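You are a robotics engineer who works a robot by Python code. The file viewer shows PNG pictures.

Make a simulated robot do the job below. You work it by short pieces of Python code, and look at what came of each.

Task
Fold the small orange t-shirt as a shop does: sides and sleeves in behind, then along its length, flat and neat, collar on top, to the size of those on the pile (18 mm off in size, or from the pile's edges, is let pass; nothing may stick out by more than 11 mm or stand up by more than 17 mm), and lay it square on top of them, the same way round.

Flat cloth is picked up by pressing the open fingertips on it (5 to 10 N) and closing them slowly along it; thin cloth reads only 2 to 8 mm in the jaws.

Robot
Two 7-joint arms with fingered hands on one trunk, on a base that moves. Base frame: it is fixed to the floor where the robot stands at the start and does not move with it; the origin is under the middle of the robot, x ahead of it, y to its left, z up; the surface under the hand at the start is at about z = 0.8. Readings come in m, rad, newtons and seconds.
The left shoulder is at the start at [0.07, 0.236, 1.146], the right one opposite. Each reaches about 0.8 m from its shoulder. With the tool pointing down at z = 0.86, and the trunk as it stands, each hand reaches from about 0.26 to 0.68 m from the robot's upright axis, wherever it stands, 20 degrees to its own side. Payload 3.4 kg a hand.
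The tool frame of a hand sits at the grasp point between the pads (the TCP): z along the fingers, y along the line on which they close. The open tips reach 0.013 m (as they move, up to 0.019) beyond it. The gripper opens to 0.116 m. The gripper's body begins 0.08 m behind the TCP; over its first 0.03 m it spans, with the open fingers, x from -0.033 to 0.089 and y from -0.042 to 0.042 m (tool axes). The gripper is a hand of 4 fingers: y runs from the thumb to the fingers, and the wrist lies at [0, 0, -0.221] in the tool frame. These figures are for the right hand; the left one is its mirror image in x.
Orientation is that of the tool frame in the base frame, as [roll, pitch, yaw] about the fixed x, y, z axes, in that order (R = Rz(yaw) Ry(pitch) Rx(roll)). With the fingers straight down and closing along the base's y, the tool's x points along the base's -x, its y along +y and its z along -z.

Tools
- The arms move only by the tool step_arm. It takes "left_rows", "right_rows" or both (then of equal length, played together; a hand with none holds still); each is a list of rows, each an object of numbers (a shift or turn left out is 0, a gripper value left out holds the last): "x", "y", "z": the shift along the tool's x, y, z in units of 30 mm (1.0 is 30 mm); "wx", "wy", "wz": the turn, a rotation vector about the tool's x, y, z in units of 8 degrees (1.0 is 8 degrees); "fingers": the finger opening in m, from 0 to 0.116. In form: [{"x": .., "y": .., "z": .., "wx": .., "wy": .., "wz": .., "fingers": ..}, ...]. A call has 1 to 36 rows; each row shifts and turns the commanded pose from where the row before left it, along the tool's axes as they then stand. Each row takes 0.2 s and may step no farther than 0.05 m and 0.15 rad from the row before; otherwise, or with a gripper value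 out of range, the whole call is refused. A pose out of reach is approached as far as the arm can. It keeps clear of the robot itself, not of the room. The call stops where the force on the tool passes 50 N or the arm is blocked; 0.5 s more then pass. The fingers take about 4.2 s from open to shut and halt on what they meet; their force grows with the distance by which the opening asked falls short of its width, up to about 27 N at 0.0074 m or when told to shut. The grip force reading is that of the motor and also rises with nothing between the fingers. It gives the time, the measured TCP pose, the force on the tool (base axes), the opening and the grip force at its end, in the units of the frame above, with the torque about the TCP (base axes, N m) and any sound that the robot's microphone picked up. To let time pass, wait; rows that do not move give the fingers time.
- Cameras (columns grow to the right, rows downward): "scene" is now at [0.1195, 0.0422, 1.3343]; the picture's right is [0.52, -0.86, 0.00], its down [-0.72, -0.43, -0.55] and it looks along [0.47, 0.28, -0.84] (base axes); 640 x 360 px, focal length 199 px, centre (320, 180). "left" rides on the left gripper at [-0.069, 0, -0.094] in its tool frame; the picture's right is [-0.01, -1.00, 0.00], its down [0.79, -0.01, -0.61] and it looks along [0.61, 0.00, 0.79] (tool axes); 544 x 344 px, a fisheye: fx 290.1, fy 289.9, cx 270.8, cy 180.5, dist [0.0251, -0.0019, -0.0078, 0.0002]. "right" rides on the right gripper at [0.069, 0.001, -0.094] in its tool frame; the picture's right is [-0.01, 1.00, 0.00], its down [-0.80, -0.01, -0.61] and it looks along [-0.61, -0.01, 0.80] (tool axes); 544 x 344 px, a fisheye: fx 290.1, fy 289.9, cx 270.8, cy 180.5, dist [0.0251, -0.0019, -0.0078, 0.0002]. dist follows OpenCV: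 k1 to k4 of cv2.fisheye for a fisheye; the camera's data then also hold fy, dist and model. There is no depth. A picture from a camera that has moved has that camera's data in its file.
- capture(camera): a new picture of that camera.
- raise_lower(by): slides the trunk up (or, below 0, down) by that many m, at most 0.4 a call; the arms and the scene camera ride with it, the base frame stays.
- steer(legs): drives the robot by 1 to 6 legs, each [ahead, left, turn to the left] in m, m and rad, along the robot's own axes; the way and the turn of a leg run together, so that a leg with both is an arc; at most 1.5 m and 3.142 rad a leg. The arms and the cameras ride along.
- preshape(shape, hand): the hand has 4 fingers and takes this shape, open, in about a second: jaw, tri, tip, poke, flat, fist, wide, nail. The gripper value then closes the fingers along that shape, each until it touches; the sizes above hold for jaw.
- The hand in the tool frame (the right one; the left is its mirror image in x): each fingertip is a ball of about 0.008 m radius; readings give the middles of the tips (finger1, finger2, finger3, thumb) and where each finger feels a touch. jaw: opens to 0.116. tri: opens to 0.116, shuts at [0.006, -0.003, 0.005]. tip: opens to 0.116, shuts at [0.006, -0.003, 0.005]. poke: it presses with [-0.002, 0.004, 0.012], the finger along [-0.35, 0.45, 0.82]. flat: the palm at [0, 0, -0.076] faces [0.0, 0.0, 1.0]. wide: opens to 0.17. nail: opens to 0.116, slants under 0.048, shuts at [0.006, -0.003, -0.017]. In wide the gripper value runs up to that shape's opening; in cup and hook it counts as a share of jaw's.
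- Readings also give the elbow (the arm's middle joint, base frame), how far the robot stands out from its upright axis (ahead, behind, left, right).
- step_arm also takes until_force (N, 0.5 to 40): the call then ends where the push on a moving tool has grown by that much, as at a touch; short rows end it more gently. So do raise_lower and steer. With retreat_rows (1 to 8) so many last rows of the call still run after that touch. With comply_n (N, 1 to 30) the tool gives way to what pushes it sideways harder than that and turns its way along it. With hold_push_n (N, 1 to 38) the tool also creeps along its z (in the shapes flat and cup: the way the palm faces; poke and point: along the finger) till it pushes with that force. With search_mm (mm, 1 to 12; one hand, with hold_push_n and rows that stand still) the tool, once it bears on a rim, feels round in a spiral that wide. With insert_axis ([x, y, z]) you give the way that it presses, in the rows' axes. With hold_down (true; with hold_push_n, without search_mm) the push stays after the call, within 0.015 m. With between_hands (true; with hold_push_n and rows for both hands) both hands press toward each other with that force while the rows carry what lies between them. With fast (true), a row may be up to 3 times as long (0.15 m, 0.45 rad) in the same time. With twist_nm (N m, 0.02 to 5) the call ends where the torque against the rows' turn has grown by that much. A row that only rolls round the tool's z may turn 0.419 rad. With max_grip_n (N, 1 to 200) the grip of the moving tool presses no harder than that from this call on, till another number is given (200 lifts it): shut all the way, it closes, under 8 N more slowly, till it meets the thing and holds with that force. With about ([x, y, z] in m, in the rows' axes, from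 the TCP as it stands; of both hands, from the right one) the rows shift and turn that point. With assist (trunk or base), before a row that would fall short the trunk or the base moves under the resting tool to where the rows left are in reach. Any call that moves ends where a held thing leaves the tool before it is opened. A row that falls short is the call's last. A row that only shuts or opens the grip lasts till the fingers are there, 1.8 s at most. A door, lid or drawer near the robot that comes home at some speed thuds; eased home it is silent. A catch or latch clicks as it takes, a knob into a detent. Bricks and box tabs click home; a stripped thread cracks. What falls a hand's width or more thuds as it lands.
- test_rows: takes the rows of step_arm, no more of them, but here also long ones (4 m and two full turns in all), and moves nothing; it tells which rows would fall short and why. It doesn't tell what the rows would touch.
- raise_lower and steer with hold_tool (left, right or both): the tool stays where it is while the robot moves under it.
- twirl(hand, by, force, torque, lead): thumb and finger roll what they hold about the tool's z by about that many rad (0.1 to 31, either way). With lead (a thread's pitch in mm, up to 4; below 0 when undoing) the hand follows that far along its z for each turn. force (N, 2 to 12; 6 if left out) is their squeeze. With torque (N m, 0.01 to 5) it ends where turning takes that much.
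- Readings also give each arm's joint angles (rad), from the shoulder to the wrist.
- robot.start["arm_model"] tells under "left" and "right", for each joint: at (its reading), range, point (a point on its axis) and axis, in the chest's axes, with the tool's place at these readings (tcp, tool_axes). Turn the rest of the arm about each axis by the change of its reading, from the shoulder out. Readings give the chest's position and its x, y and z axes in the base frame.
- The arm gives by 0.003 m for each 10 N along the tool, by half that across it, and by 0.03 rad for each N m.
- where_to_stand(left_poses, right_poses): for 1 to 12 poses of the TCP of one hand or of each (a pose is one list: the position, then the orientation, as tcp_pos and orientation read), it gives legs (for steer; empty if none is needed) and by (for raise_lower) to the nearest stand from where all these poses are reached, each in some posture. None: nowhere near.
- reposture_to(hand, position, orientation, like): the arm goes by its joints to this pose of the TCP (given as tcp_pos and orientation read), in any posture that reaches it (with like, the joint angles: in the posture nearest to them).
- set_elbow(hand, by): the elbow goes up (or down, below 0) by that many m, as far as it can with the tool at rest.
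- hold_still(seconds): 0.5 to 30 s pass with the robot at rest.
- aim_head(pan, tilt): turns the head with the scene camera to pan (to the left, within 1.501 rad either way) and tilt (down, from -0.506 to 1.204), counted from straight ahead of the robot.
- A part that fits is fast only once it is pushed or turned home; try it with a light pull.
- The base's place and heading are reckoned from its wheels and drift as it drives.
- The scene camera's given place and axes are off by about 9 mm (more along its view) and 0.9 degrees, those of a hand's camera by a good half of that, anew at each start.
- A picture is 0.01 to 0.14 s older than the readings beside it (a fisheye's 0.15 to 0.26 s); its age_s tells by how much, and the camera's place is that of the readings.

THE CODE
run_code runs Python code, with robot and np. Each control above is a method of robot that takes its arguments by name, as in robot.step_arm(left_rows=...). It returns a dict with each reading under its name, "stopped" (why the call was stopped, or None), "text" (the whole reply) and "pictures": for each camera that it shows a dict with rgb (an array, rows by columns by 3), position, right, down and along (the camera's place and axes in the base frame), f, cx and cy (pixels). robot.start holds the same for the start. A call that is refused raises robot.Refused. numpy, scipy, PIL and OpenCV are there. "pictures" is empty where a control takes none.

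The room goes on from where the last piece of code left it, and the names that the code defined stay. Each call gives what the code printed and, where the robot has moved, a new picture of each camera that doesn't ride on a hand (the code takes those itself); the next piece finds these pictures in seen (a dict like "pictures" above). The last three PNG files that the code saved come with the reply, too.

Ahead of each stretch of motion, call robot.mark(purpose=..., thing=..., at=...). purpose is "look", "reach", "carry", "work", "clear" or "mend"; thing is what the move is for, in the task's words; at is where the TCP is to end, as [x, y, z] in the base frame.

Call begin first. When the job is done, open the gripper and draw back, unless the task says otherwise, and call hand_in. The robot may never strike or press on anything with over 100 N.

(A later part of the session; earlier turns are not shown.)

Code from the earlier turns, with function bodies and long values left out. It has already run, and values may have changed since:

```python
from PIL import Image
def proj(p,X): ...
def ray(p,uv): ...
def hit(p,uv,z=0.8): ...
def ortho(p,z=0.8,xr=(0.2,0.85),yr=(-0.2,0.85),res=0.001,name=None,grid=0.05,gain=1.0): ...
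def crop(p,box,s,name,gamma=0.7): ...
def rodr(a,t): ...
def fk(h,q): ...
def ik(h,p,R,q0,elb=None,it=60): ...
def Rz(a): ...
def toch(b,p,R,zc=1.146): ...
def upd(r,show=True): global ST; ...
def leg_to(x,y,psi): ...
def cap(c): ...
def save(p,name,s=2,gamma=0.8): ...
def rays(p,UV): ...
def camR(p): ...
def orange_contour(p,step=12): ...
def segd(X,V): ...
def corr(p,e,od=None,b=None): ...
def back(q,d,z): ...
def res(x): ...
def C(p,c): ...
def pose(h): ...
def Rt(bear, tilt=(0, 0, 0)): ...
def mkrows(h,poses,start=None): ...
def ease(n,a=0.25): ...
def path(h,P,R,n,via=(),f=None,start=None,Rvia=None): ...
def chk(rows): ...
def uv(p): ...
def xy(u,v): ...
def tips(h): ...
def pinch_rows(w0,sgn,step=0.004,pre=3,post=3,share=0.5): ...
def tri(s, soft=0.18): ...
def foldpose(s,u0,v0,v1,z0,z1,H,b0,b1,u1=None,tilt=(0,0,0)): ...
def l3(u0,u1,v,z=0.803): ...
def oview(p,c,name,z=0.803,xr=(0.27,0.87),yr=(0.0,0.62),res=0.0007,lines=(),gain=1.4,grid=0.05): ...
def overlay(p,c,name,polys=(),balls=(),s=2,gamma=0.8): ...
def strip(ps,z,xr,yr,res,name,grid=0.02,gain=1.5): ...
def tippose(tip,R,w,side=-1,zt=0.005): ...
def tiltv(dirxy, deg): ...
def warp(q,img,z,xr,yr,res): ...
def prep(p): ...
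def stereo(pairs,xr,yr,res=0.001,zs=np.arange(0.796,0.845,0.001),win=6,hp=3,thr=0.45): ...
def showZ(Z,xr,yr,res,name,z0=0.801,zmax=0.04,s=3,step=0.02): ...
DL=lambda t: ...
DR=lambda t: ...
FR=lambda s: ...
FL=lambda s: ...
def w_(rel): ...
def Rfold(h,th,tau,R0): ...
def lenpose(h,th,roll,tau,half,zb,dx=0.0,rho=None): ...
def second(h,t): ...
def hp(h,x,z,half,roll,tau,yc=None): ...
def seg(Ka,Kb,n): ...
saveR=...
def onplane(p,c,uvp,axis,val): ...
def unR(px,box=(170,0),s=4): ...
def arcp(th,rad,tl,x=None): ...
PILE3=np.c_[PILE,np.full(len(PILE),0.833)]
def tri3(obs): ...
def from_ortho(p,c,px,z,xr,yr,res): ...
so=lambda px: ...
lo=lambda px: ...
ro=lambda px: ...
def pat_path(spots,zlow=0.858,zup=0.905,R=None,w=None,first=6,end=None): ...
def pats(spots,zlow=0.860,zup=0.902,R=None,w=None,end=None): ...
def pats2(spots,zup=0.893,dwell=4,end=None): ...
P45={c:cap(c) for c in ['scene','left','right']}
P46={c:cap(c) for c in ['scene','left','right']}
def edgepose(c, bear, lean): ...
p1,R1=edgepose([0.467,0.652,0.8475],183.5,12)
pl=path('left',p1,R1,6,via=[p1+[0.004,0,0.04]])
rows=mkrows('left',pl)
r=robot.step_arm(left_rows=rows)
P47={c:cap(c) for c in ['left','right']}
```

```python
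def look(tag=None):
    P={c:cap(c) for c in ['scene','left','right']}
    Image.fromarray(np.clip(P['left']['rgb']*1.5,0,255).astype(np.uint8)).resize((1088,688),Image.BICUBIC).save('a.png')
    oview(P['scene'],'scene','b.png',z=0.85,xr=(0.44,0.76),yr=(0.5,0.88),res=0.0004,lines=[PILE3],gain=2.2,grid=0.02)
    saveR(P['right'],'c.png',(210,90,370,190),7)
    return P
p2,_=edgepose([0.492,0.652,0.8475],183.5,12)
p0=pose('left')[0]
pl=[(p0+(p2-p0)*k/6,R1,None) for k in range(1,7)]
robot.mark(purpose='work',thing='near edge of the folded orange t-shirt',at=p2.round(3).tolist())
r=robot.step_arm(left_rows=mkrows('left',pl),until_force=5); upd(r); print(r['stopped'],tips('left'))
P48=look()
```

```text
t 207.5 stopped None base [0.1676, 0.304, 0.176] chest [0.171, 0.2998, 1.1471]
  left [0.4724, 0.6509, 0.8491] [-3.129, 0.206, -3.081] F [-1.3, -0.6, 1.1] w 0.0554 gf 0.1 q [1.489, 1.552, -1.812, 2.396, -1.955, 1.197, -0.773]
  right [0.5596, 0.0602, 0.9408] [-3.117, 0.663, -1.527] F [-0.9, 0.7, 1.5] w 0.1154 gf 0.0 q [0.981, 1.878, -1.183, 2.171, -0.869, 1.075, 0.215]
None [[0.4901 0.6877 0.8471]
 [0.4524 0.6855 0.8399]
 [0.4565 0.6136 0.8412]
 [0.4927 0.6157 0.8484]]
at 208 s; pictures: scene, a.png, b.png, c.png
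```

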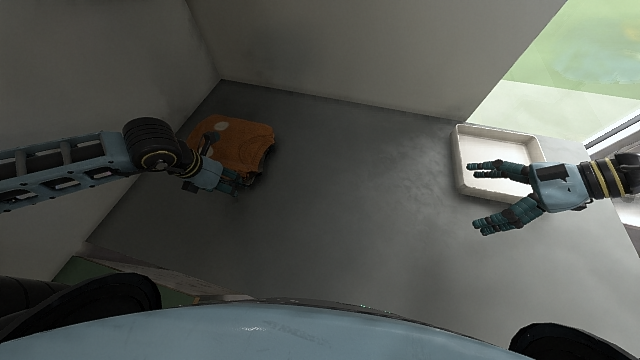

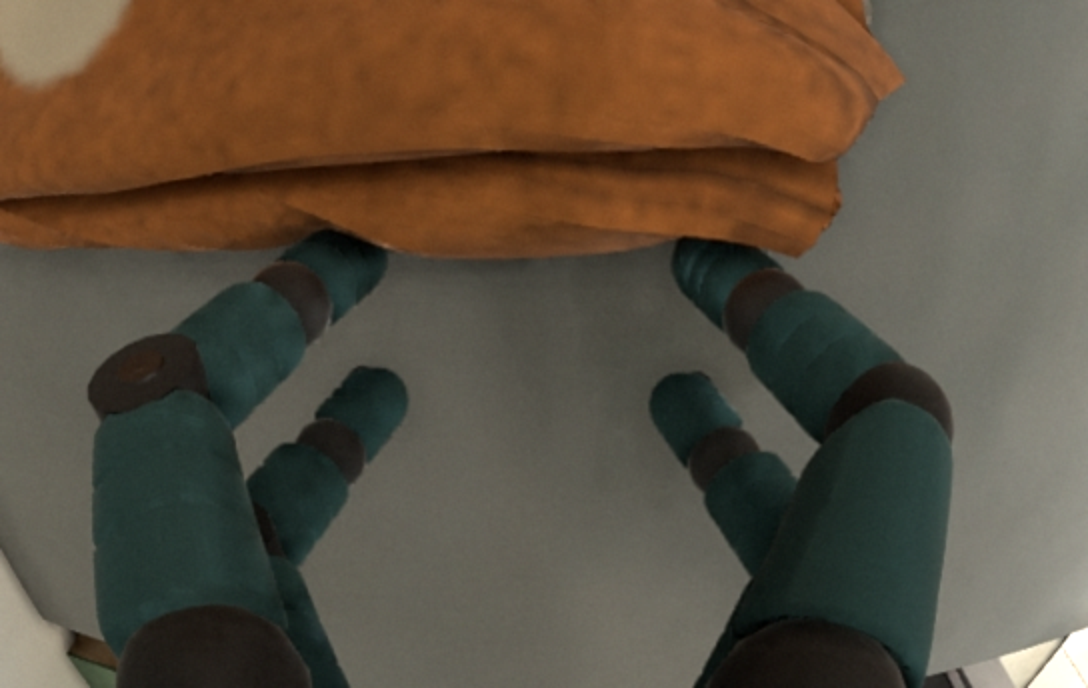

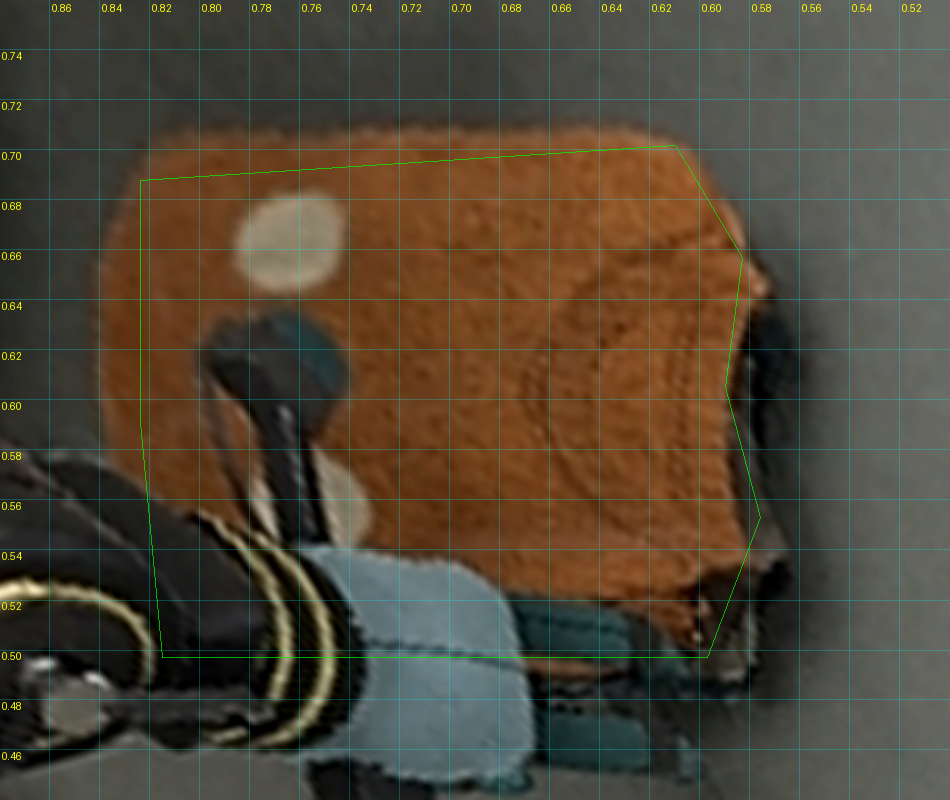

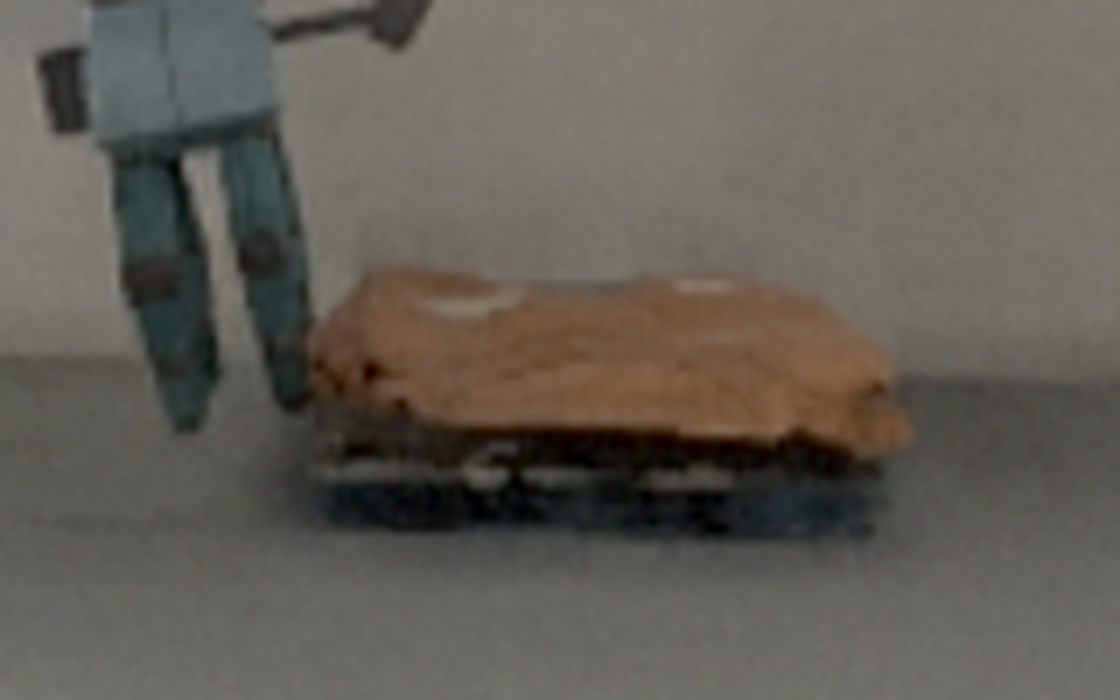

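```python
def stack(names,out):
    ims=[Image.open(n).convert('RGB') for n in names]; W=max(i.width for i in ims); H=sum(i.height for i in ims)
    O=Image.new('RGB',(W,H)); y=0
    for i in ims: O.paste(i,(0,y)); y+=i.height
    O.save(out)
kw=dict(xr=(0.46,0.56),yr=(0.55,0.86),res=0.00025,lines=[PILE3],gain=1.6,grid=0.01)
oview(P46['left'],'left','t1.png',z=0.855,**kw); oview(P48['left'],'left','t2.png',z=0.855,**kw)
stack(['t1.png','t2.png'],'a.png')
kw=dict(xr=(0.62,0.73),yr=(0.55,0.86),res=0.00025,lines=[PILE3],gain=2.2,grid=0.01)
oview(P45['scene'],'scene','t1.png',z=0.855,**kw); oview(P48['scene'],'scene','t2.png',z=0.855,**kw)
stack(['t1.png','t2.png'],'b.png')
saveR(P45['right'],'t1.png',(235,115,355,175),9); saveR(P48['right'],'t2.png',(235,115,355,175),9)
stack(['t1.png','t2.png'],'c.png')
```

```text
at 208 s; pictures: t1.png, t2.png, c.png
```

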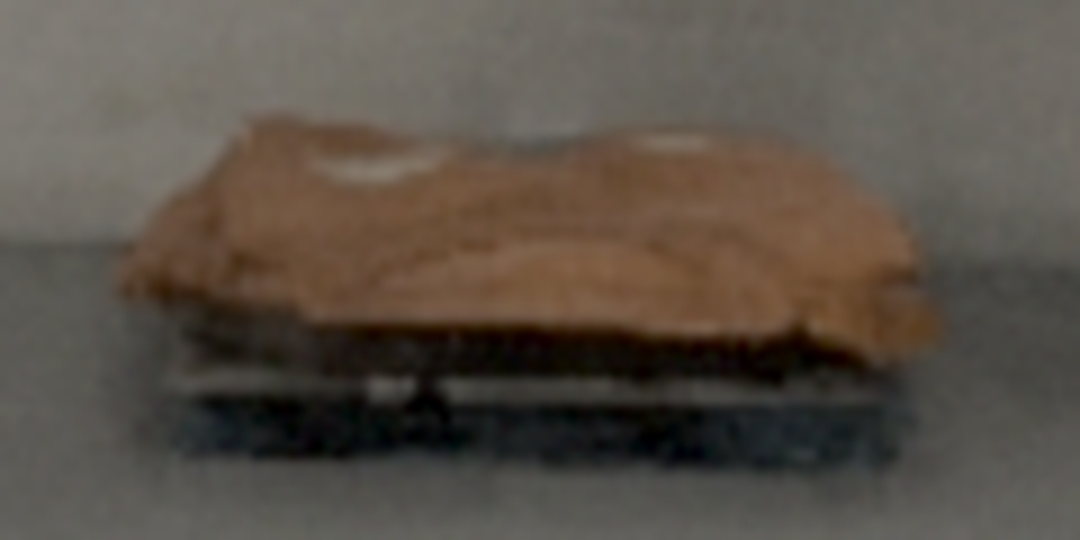

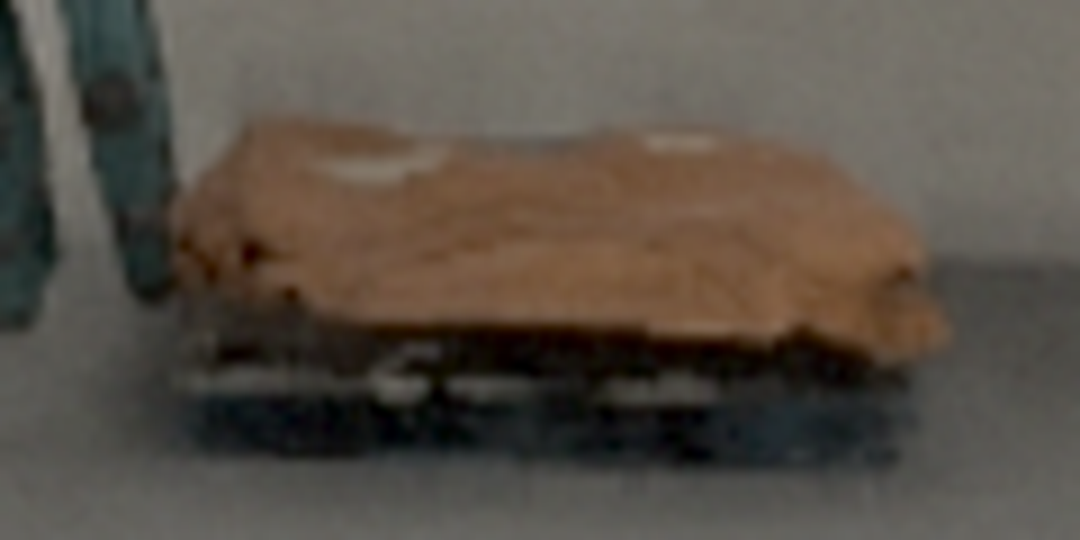

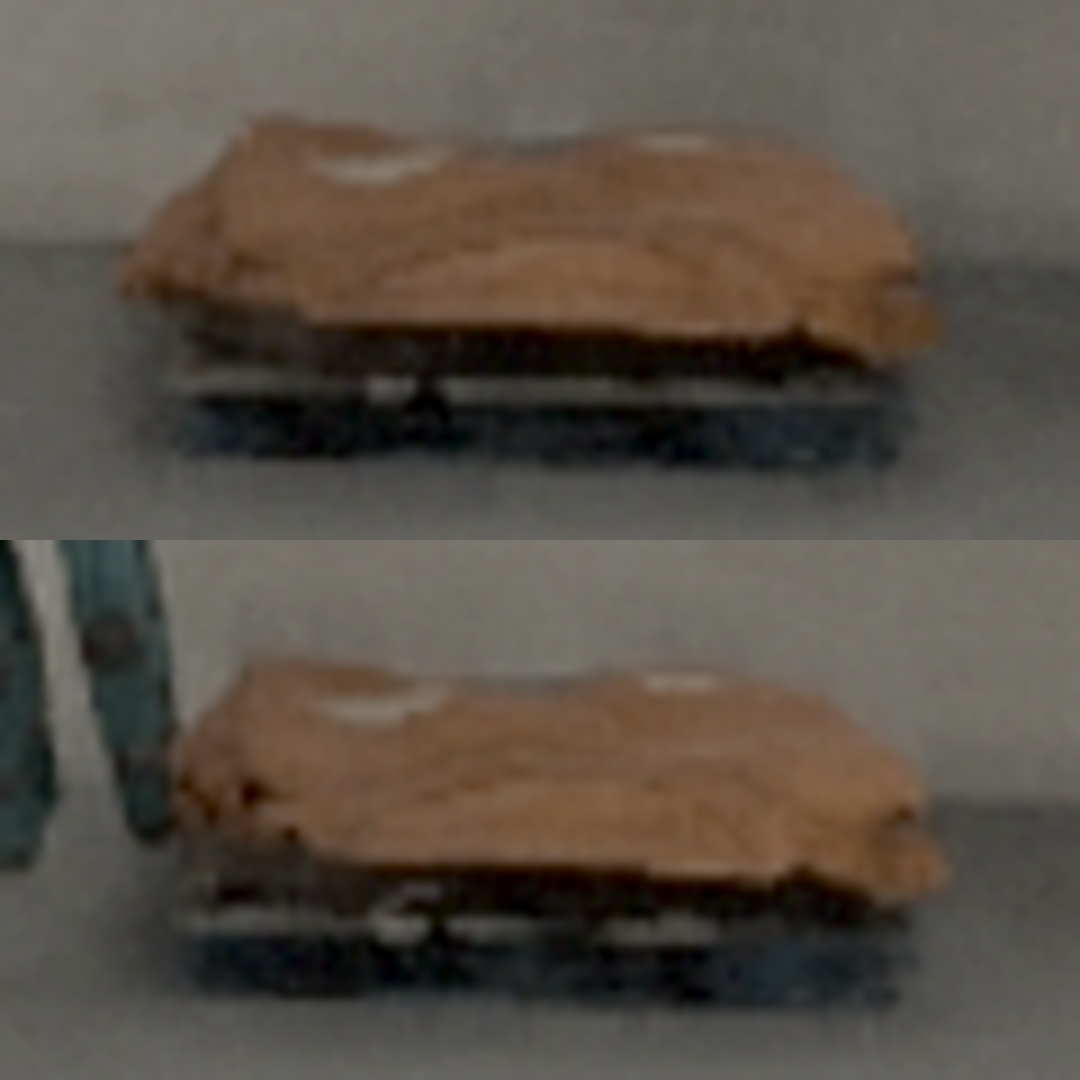

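View a.png

```text
The path a.png is not an absolute path, it should start with `/`. Maybe you meant /a.png?
```

```python
Image.open('a.png').save('d.png'); Image.open('b.png').save('e.png')
```

```text
at 208 s; pictures: d.png, e.png
```

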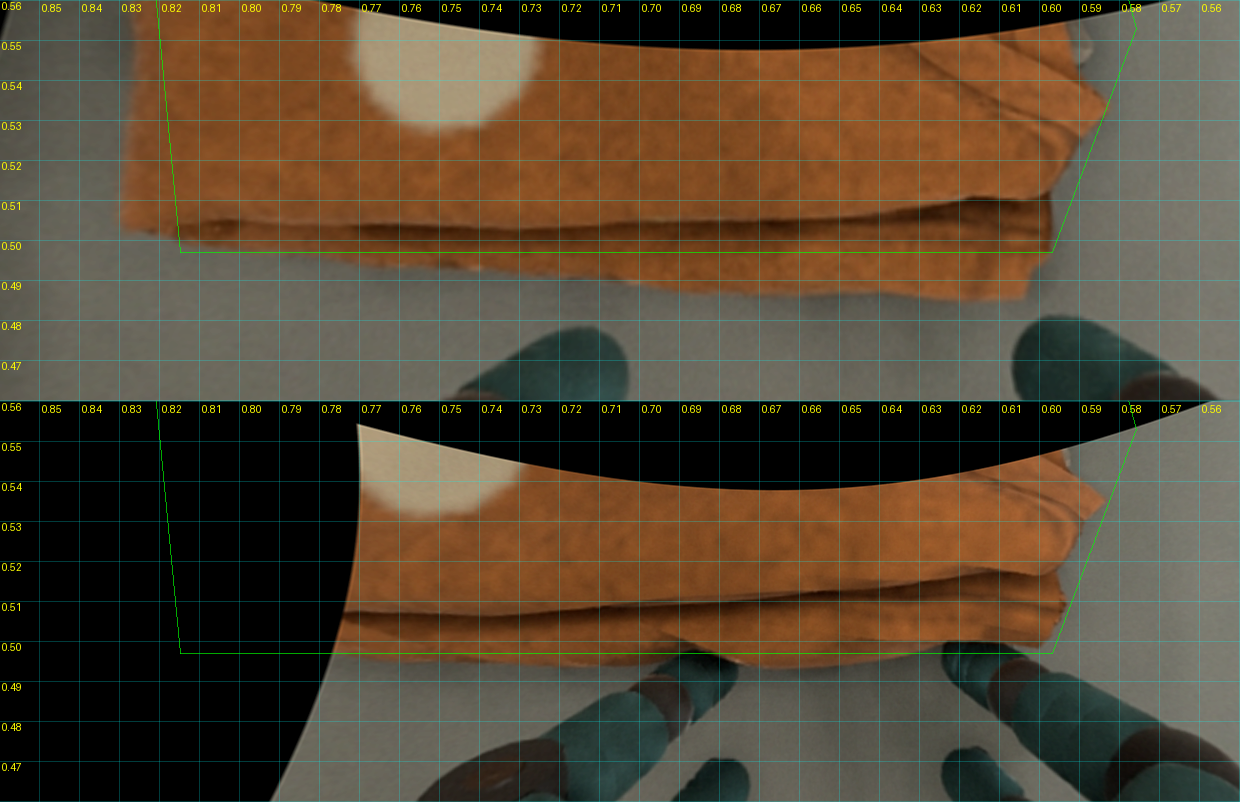

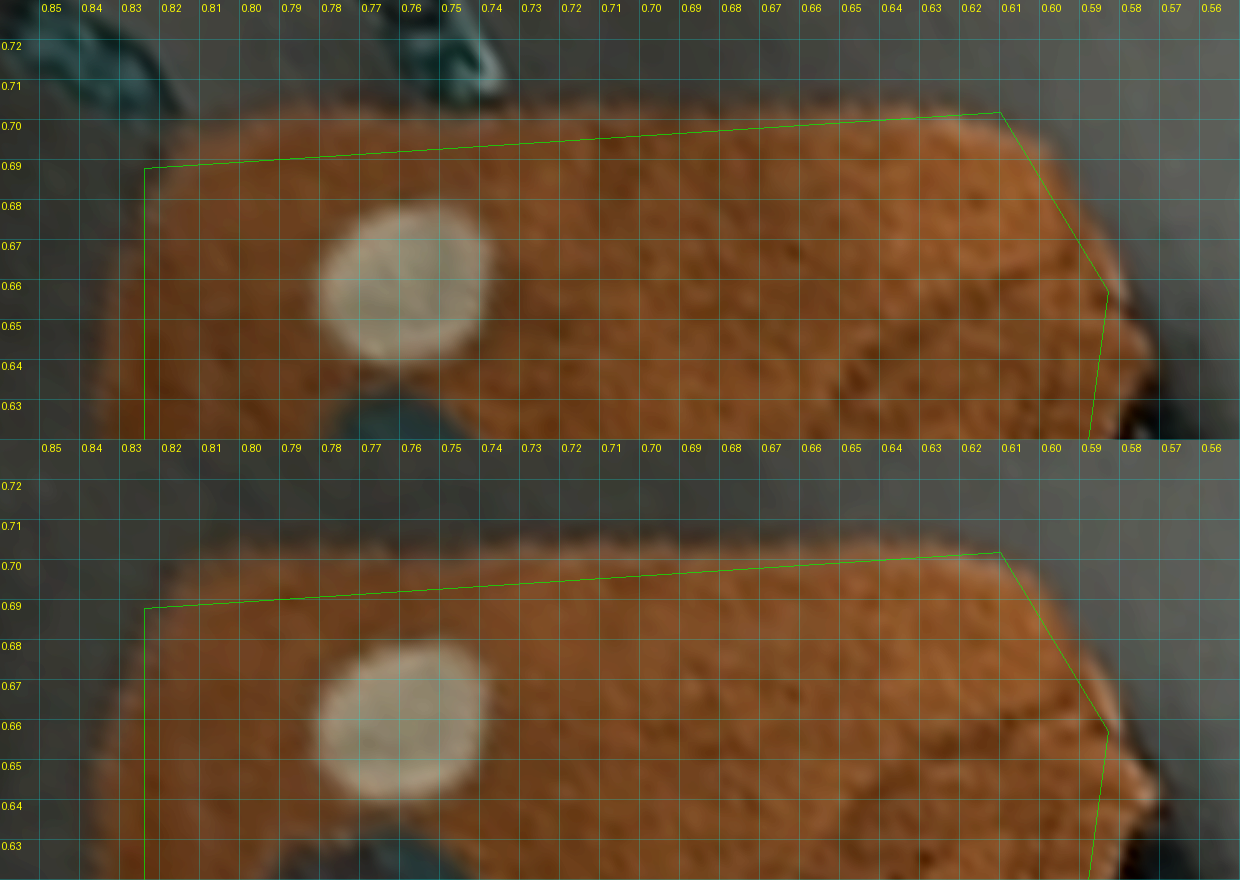

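```python
p3,_=edgepose([0.502,0.652,0.851],183.5,12)
p0=pose('left')[0]
pl=[(p0+(p3-p0)*k/4,R1,None) for k in range(1,5)]+[(p3,R1,None)]*3
robot.mark(purpose='work',thing='near edge of the folded orange t-shirt',at=p3.round(3).tolist())
r=robot.step_arm(left_rows=mkrows('left',pl),until_force=5); upd(r); print(r['stopped'],tips('left'))
P49={c:cap(c) for c in ['scene','left','right']}
kwN=dict(xr=(0.46,0.56),yr=(0.55,0.86),res=0.00025,lines=[PILE3],gain=1.6,grid=0.01)
oview(P48['left'],'left','t1.png',z=0.855,**kwN); oview(P49['left'],'left','t2.png',z=0.855,**kwN)
saveR(P48['right'],'t3.png',(235,115,355,175),9); saveR(P49['right'],'t4.png',(235,115,355,175),9)
stack(['t1.png','t2.png'],'a.png'); stack(['t3.png','t4.png'],'c.png')
Image.fromarray(np.clip(P49['left']['rgb']*1.5,0,255).astype(np.uint8)).resize((1088,688),Image.BICUBIC).save('b.png')
```

```text
t 209.3 stopped None base [0.1677, 0.304, 0.176] chest [0.1712, 0.2998, 1.1471]
  left [0.4824, 0.6508, 0.8517] [-3.131, 0.215, -3.08] F [-0.5, -0.2, 0.3] w 0.0562 gf 0.0 q [1.492, 1.522, -1.799, 2.374, -1.948, 1.201, -0.77]
  right [0.5595, 0.0601, 0.9408] [-3.115, 0.663, -1.527] F [-0.7, 0.8, 1.6] w 0.1154 gf 0.1 q [0.981, 1.88, -1.185, 2.173, -0.869, 1.073, 0.215]
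None [[0.5001 0.6876 0.8499]
 [0.4624 0.6854 0.8424]
 [0.4666 0.6135 0.8435]
 [0.5046 0.615  0.8516]]
at 209 s; pictures: scene, a.png, c.png, b.png
```

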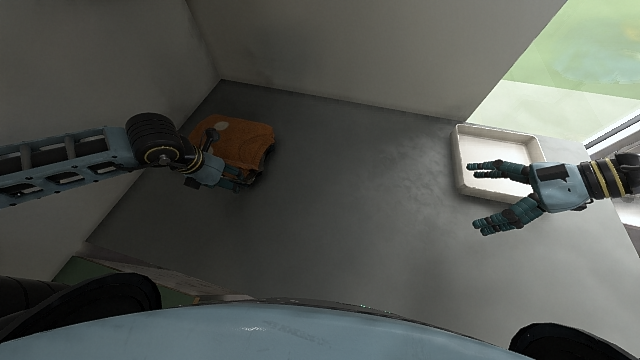

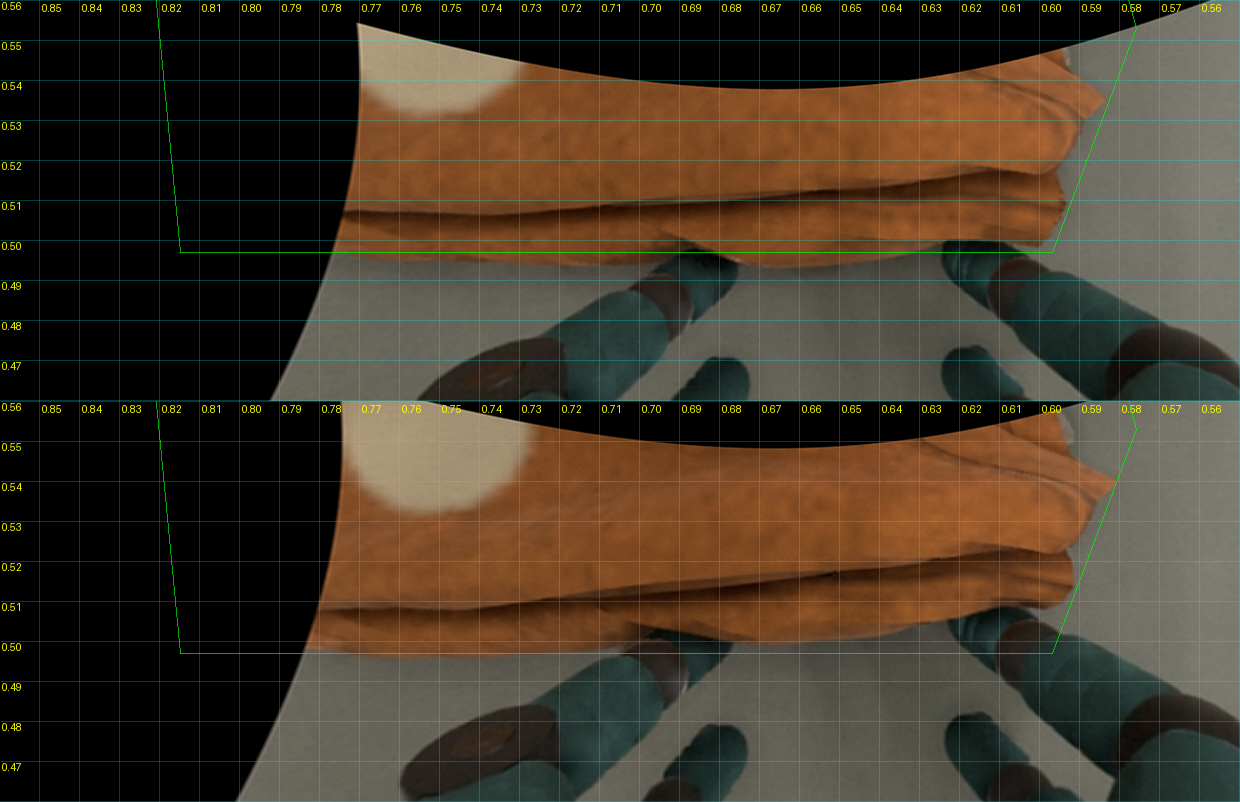

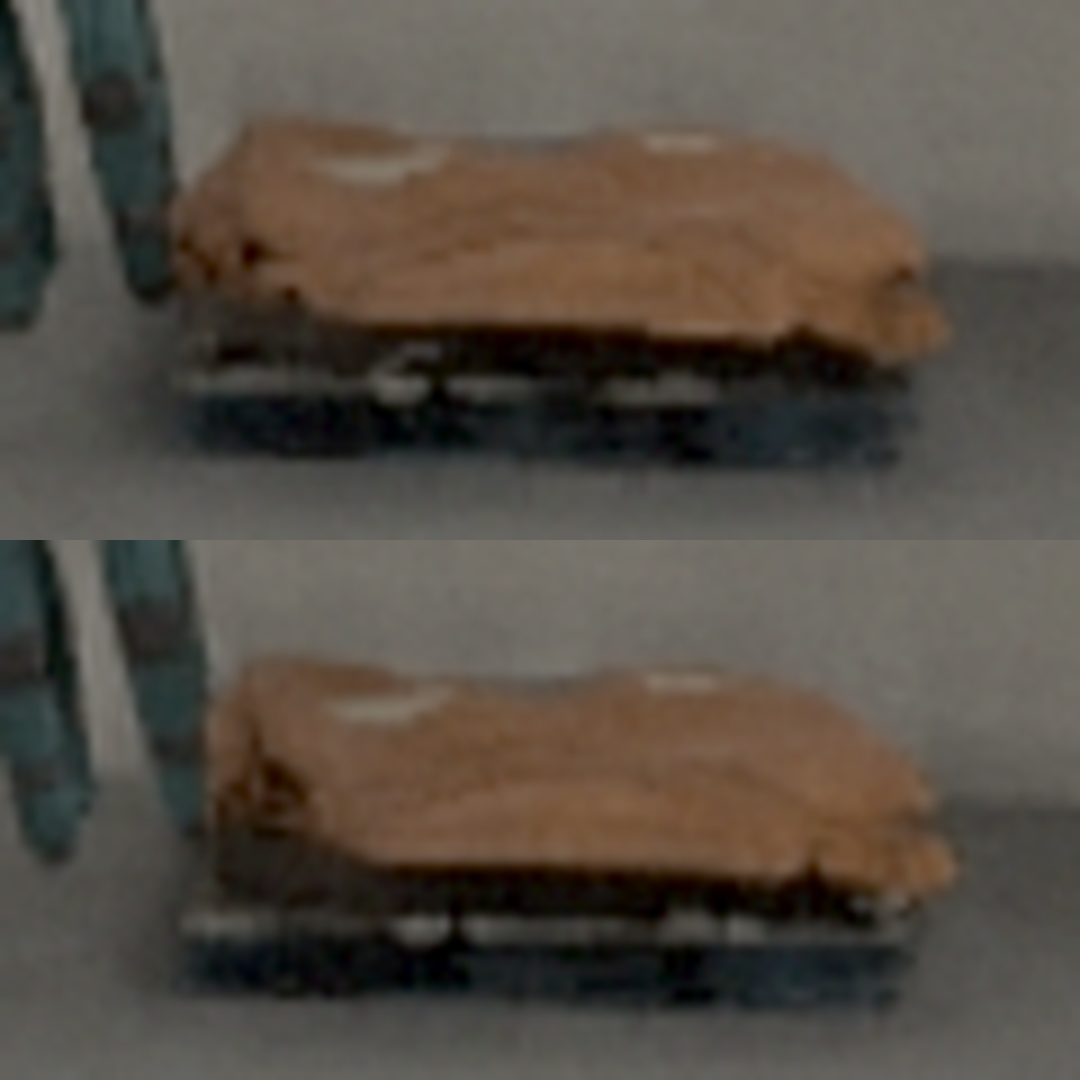

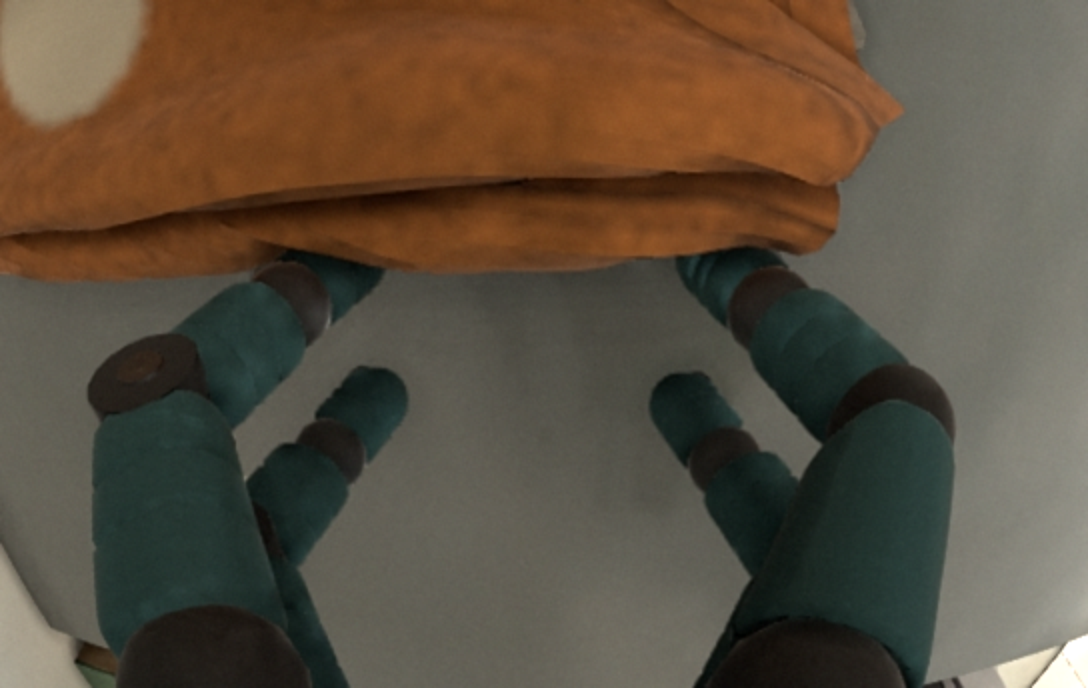

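```python
p4,_=edgepose([0.476,0.652,0.853],183.5,12)
p0=pose('left')[0]
pl=[(p0+(p4-p0)*k/5,R1,None) for k in range(1,6)]
robot.mark(purpose='clear',thing='near edge of the folded orange t-shirt',at=p4.round(3).tolist())
r=robot.step_arm(left_rows=mkrows('left',pl)); upd(r); print(r['stopped'],tips('left'))
P50={c:cap(c) for c in ['scene','left','right']}
oview(P46['left'],'left','t1.png',z=0.855,**kwN); oview(P50['left'],'left','t2.png',z=0.855,**kwN)
saveR(P45['right'],'t3.png',(235,115,355,175),9); saveR(P50['right'],'t4.png',(235,115,355,175),9)
stack(['t1.png','t2.png'],'a.png'); stack(['t3.png','t4.png'],'c.png')
Image.fromarray(np.clip(P50['left']['rgb']*1.5,0,255).astype(np.uint8)).resize((1088,688),Image.BICUBIC).save('b.png')
```

```text
t 210.8 stopped None base [0.1677, 0.304, 0.176] chest [0.171, 0.2998, 1.1471]
  left [0.4565, 0.651, 0.8535] [-3.122, 0.209, -3.079] F [-0.2, -0.4, 1.0] w 0.0563 gf 0.1 q [1.475, 1.621, -1.798, 2.456, -1.958, 1.199, -0.789]
  right [0.5596, 0.0602, 0.9408] [-3.117, 0.663, -1.527] F [-0.7, 0.5, 1.6] w 0.1154 gf 0.0 q [0.981, 1.878, -1.183, 2.171, -0.869, 1.075, 0.215]
None [[0.4742 0.6878 0.8513]
 [0.4365 0.6855 0.844 ]
 [0.4406 0.6137 0.8458]
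 [0.4787 0.6151 0.8536]]
at 211 s; pictures: scene, a.png, c.png, b.png
```

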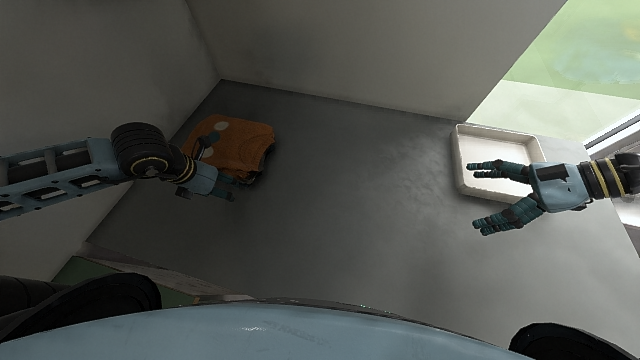

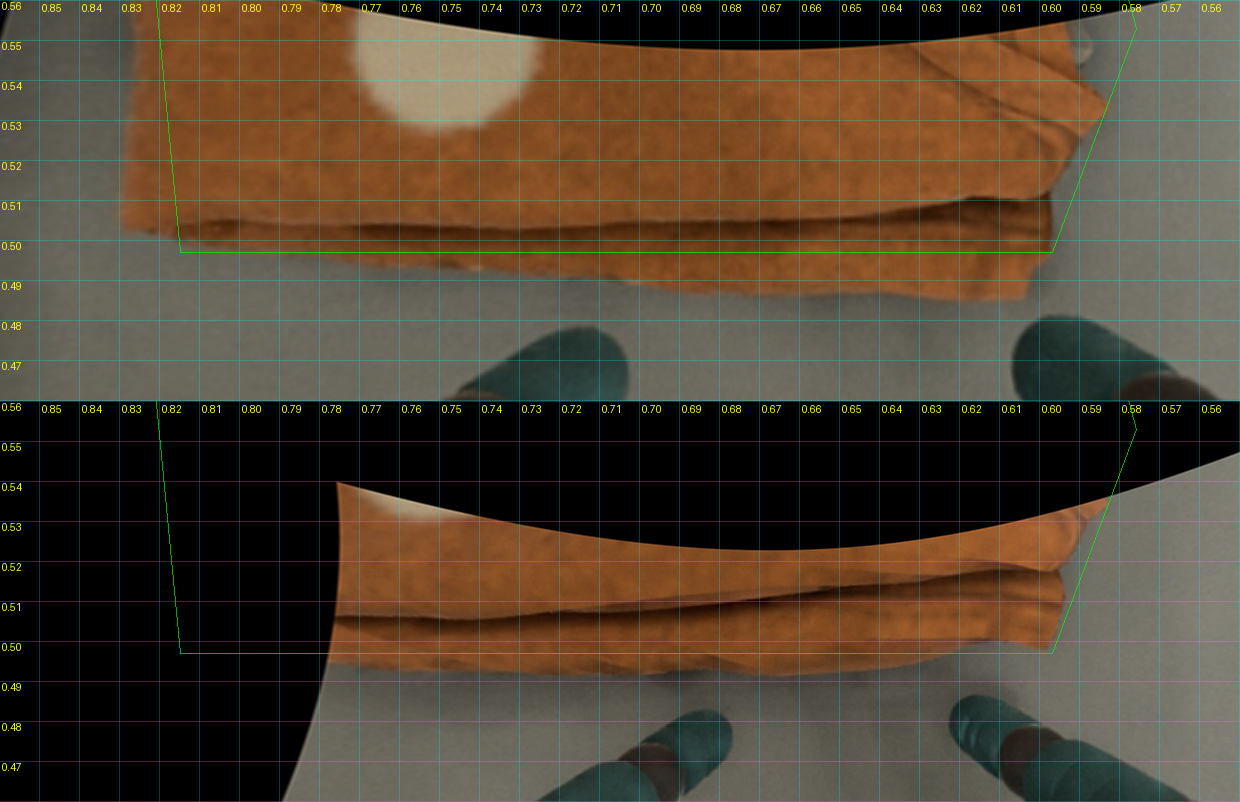

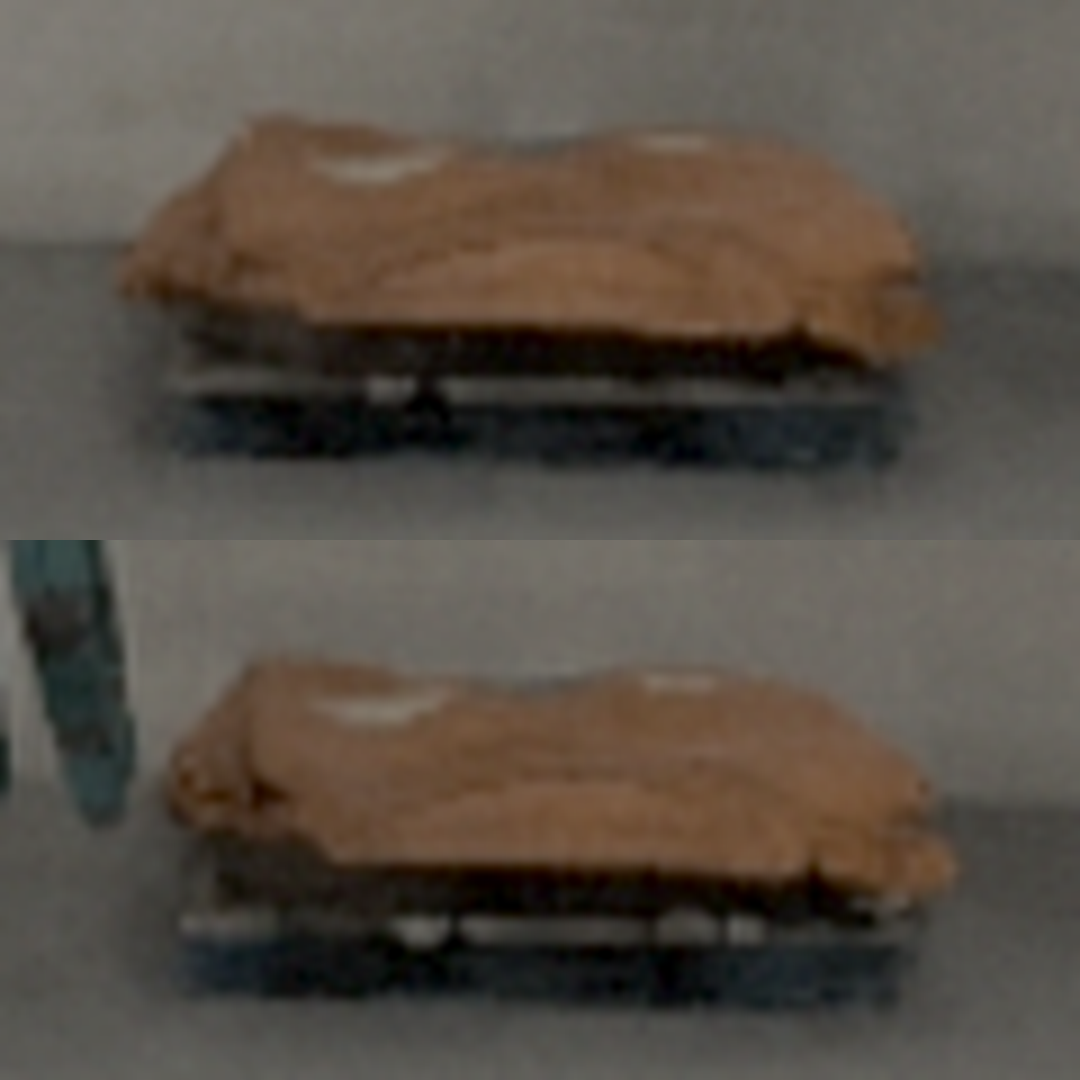

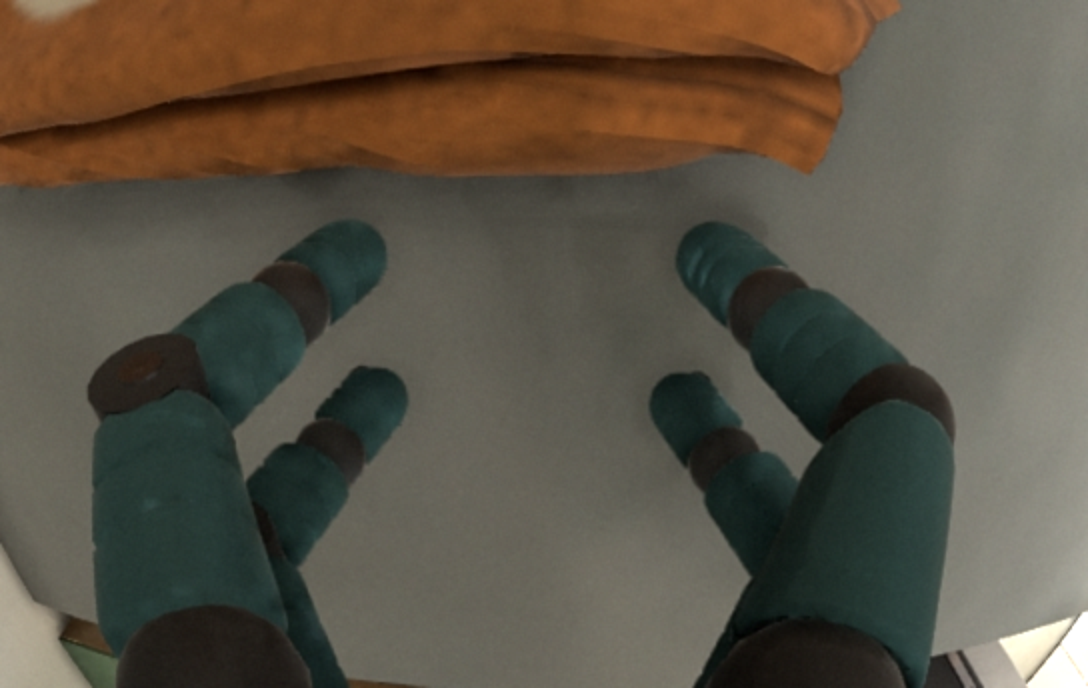

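```python
def rearpose(c,bear=183.5,lean=12):
    R=Rt(bear,tiltv((-1,0),lean))
    return np.array(c)-R@np.array([0.019,0,0.005]),R
q1,_=rearpose([0.537,0.672,0.885]); q2,_=rearpose([0.537,0.672,0.861])
p0=pose('left')[0]
pl=path('left',q1,R1,8,via=[p0+[0.003,0.002,0.03],[0.50,0.662,0.905]])
print(np.array([p[0] for p in pl]).round(3))
robot.mark(purpose='reach',thing='top half of the folded orange t-shirt',at=q2.round(3).tolist())
pl+=[(q1+(q2-q1)*k/4,R1,None) for k in range(1,5)]+[(q2,R1,None)]*2
rows=mkrows('left',pl); print(chk(rows))
r=robot.step_arm(left_rows=rows); upd(r); print(r['stopped'],tips('left')); print(r['text'][-900:])
P51={c:cap(c) for c in ['scene','left','right']}
kwM=dict(xr=(0.46,0.62),yr=(0.55,0.86),res=0.00025,lines=[PILE3],gain=1.6,grid=0.01)
oview(P51['left'],'left','a.png',z=0.857,**kwM)
saveR(P51['right'],'c.png',(235,115,355,175),9)
Image.fromarray(np.clip(P51['left']['rgb']*1.5,0,255).astype(np.uint8)).resize((1088,688),Image.BICUBIC).save('b.png')
```

```text
[[0.456 0.651 0.861]
 [0.457 0.652 0.877]
 [0.469 0.655 0.894]
 [0.489 0.66  0.903]
 [0.512 0.664 0.905]
 [0.533 0.669 0.901]
 [0.548 0.672 0.896]
 [0.555 0.673 0.894]]
(np.float64(0.023062351916206075), np.float64(0.0010716572681802126))
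t 213.6 stopped None base [0.1677, 0.304, 0.176] chest [0.1716, 0.2999, 1.1497]
  left [0.5545, 0.6731, 0.87] [-3.131, 0.208, -3.08] F [-0.2, -0.4, 1.1] w 0.0563 gf 0.1 q [1.606, 1.325, -1.813, 2.087, -1.794, 1.215, -0.883]
  right [0.5596, 0.0601, 0.9408] [-3.115, 0.663, -1.527] F [-0.7, 0.5, 1.6] w 0.1154 gf 0.1 q [1.009, 1.874, -1.216, 2.173, -0.881, 1.075, 0.216]
None [[0.5722 0.7099 0.8681]
 [0.5344 0.7077 0.8608]
 [0.5386 0.6358 0.862 ]
 [0.5767 0.6373 0.8697]]
1.794, 1.215, -0.883]
left_elbow: [0.244, 0.815, 1.146]
right_tcp_pos: [0.5596, 0.0601, 0.9408]
right_orientation: [-3.115, 0.663, -1.527]
right_wrist_force: [-0.7, 0.5, 1.6]
right_mean force: [-0.87, 0.35, 1.61]
right_ft_torque: [-0.19, -0.08, -0.03]
right_grip_width: 0.1154
right_gripper_force: 0.1
right_shape: jaw
right_fingertips: [[0.019, 0.0657, 0.0049], [-0.0195, 0.0659, 0.0035], [-0.0188, -0.065, 0.0052], [0.0179, -0.0654, 0.0046]]
right_joint angles: [1.009, 1.874, -1.216, 2.173, -0.881, 1.075, 0.216]
right_elbow: [0.286, -0.193, 1.188]
left joints allow a turn about the tool's z of: [2.094, -3.84]
trunk travel left (down, up): [-0.656, 0.284]
robot x, y, heading: [0.1677, 0.304, 0.176]
stands out: [0.51, 0.26, 0.56, 0.57]
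chest position: [0.1716, 0.2999, 1.1497]
chest axes: [[0.9845, 0.1754, -0.0016], [-0.1754, 0.9845, 0.0003], [0.0016, 0.0, 1.0]]
head pan, tilt: [0.099, 1.049]
at 214 s; pictures: scene, a.png, c.png, b.png
```

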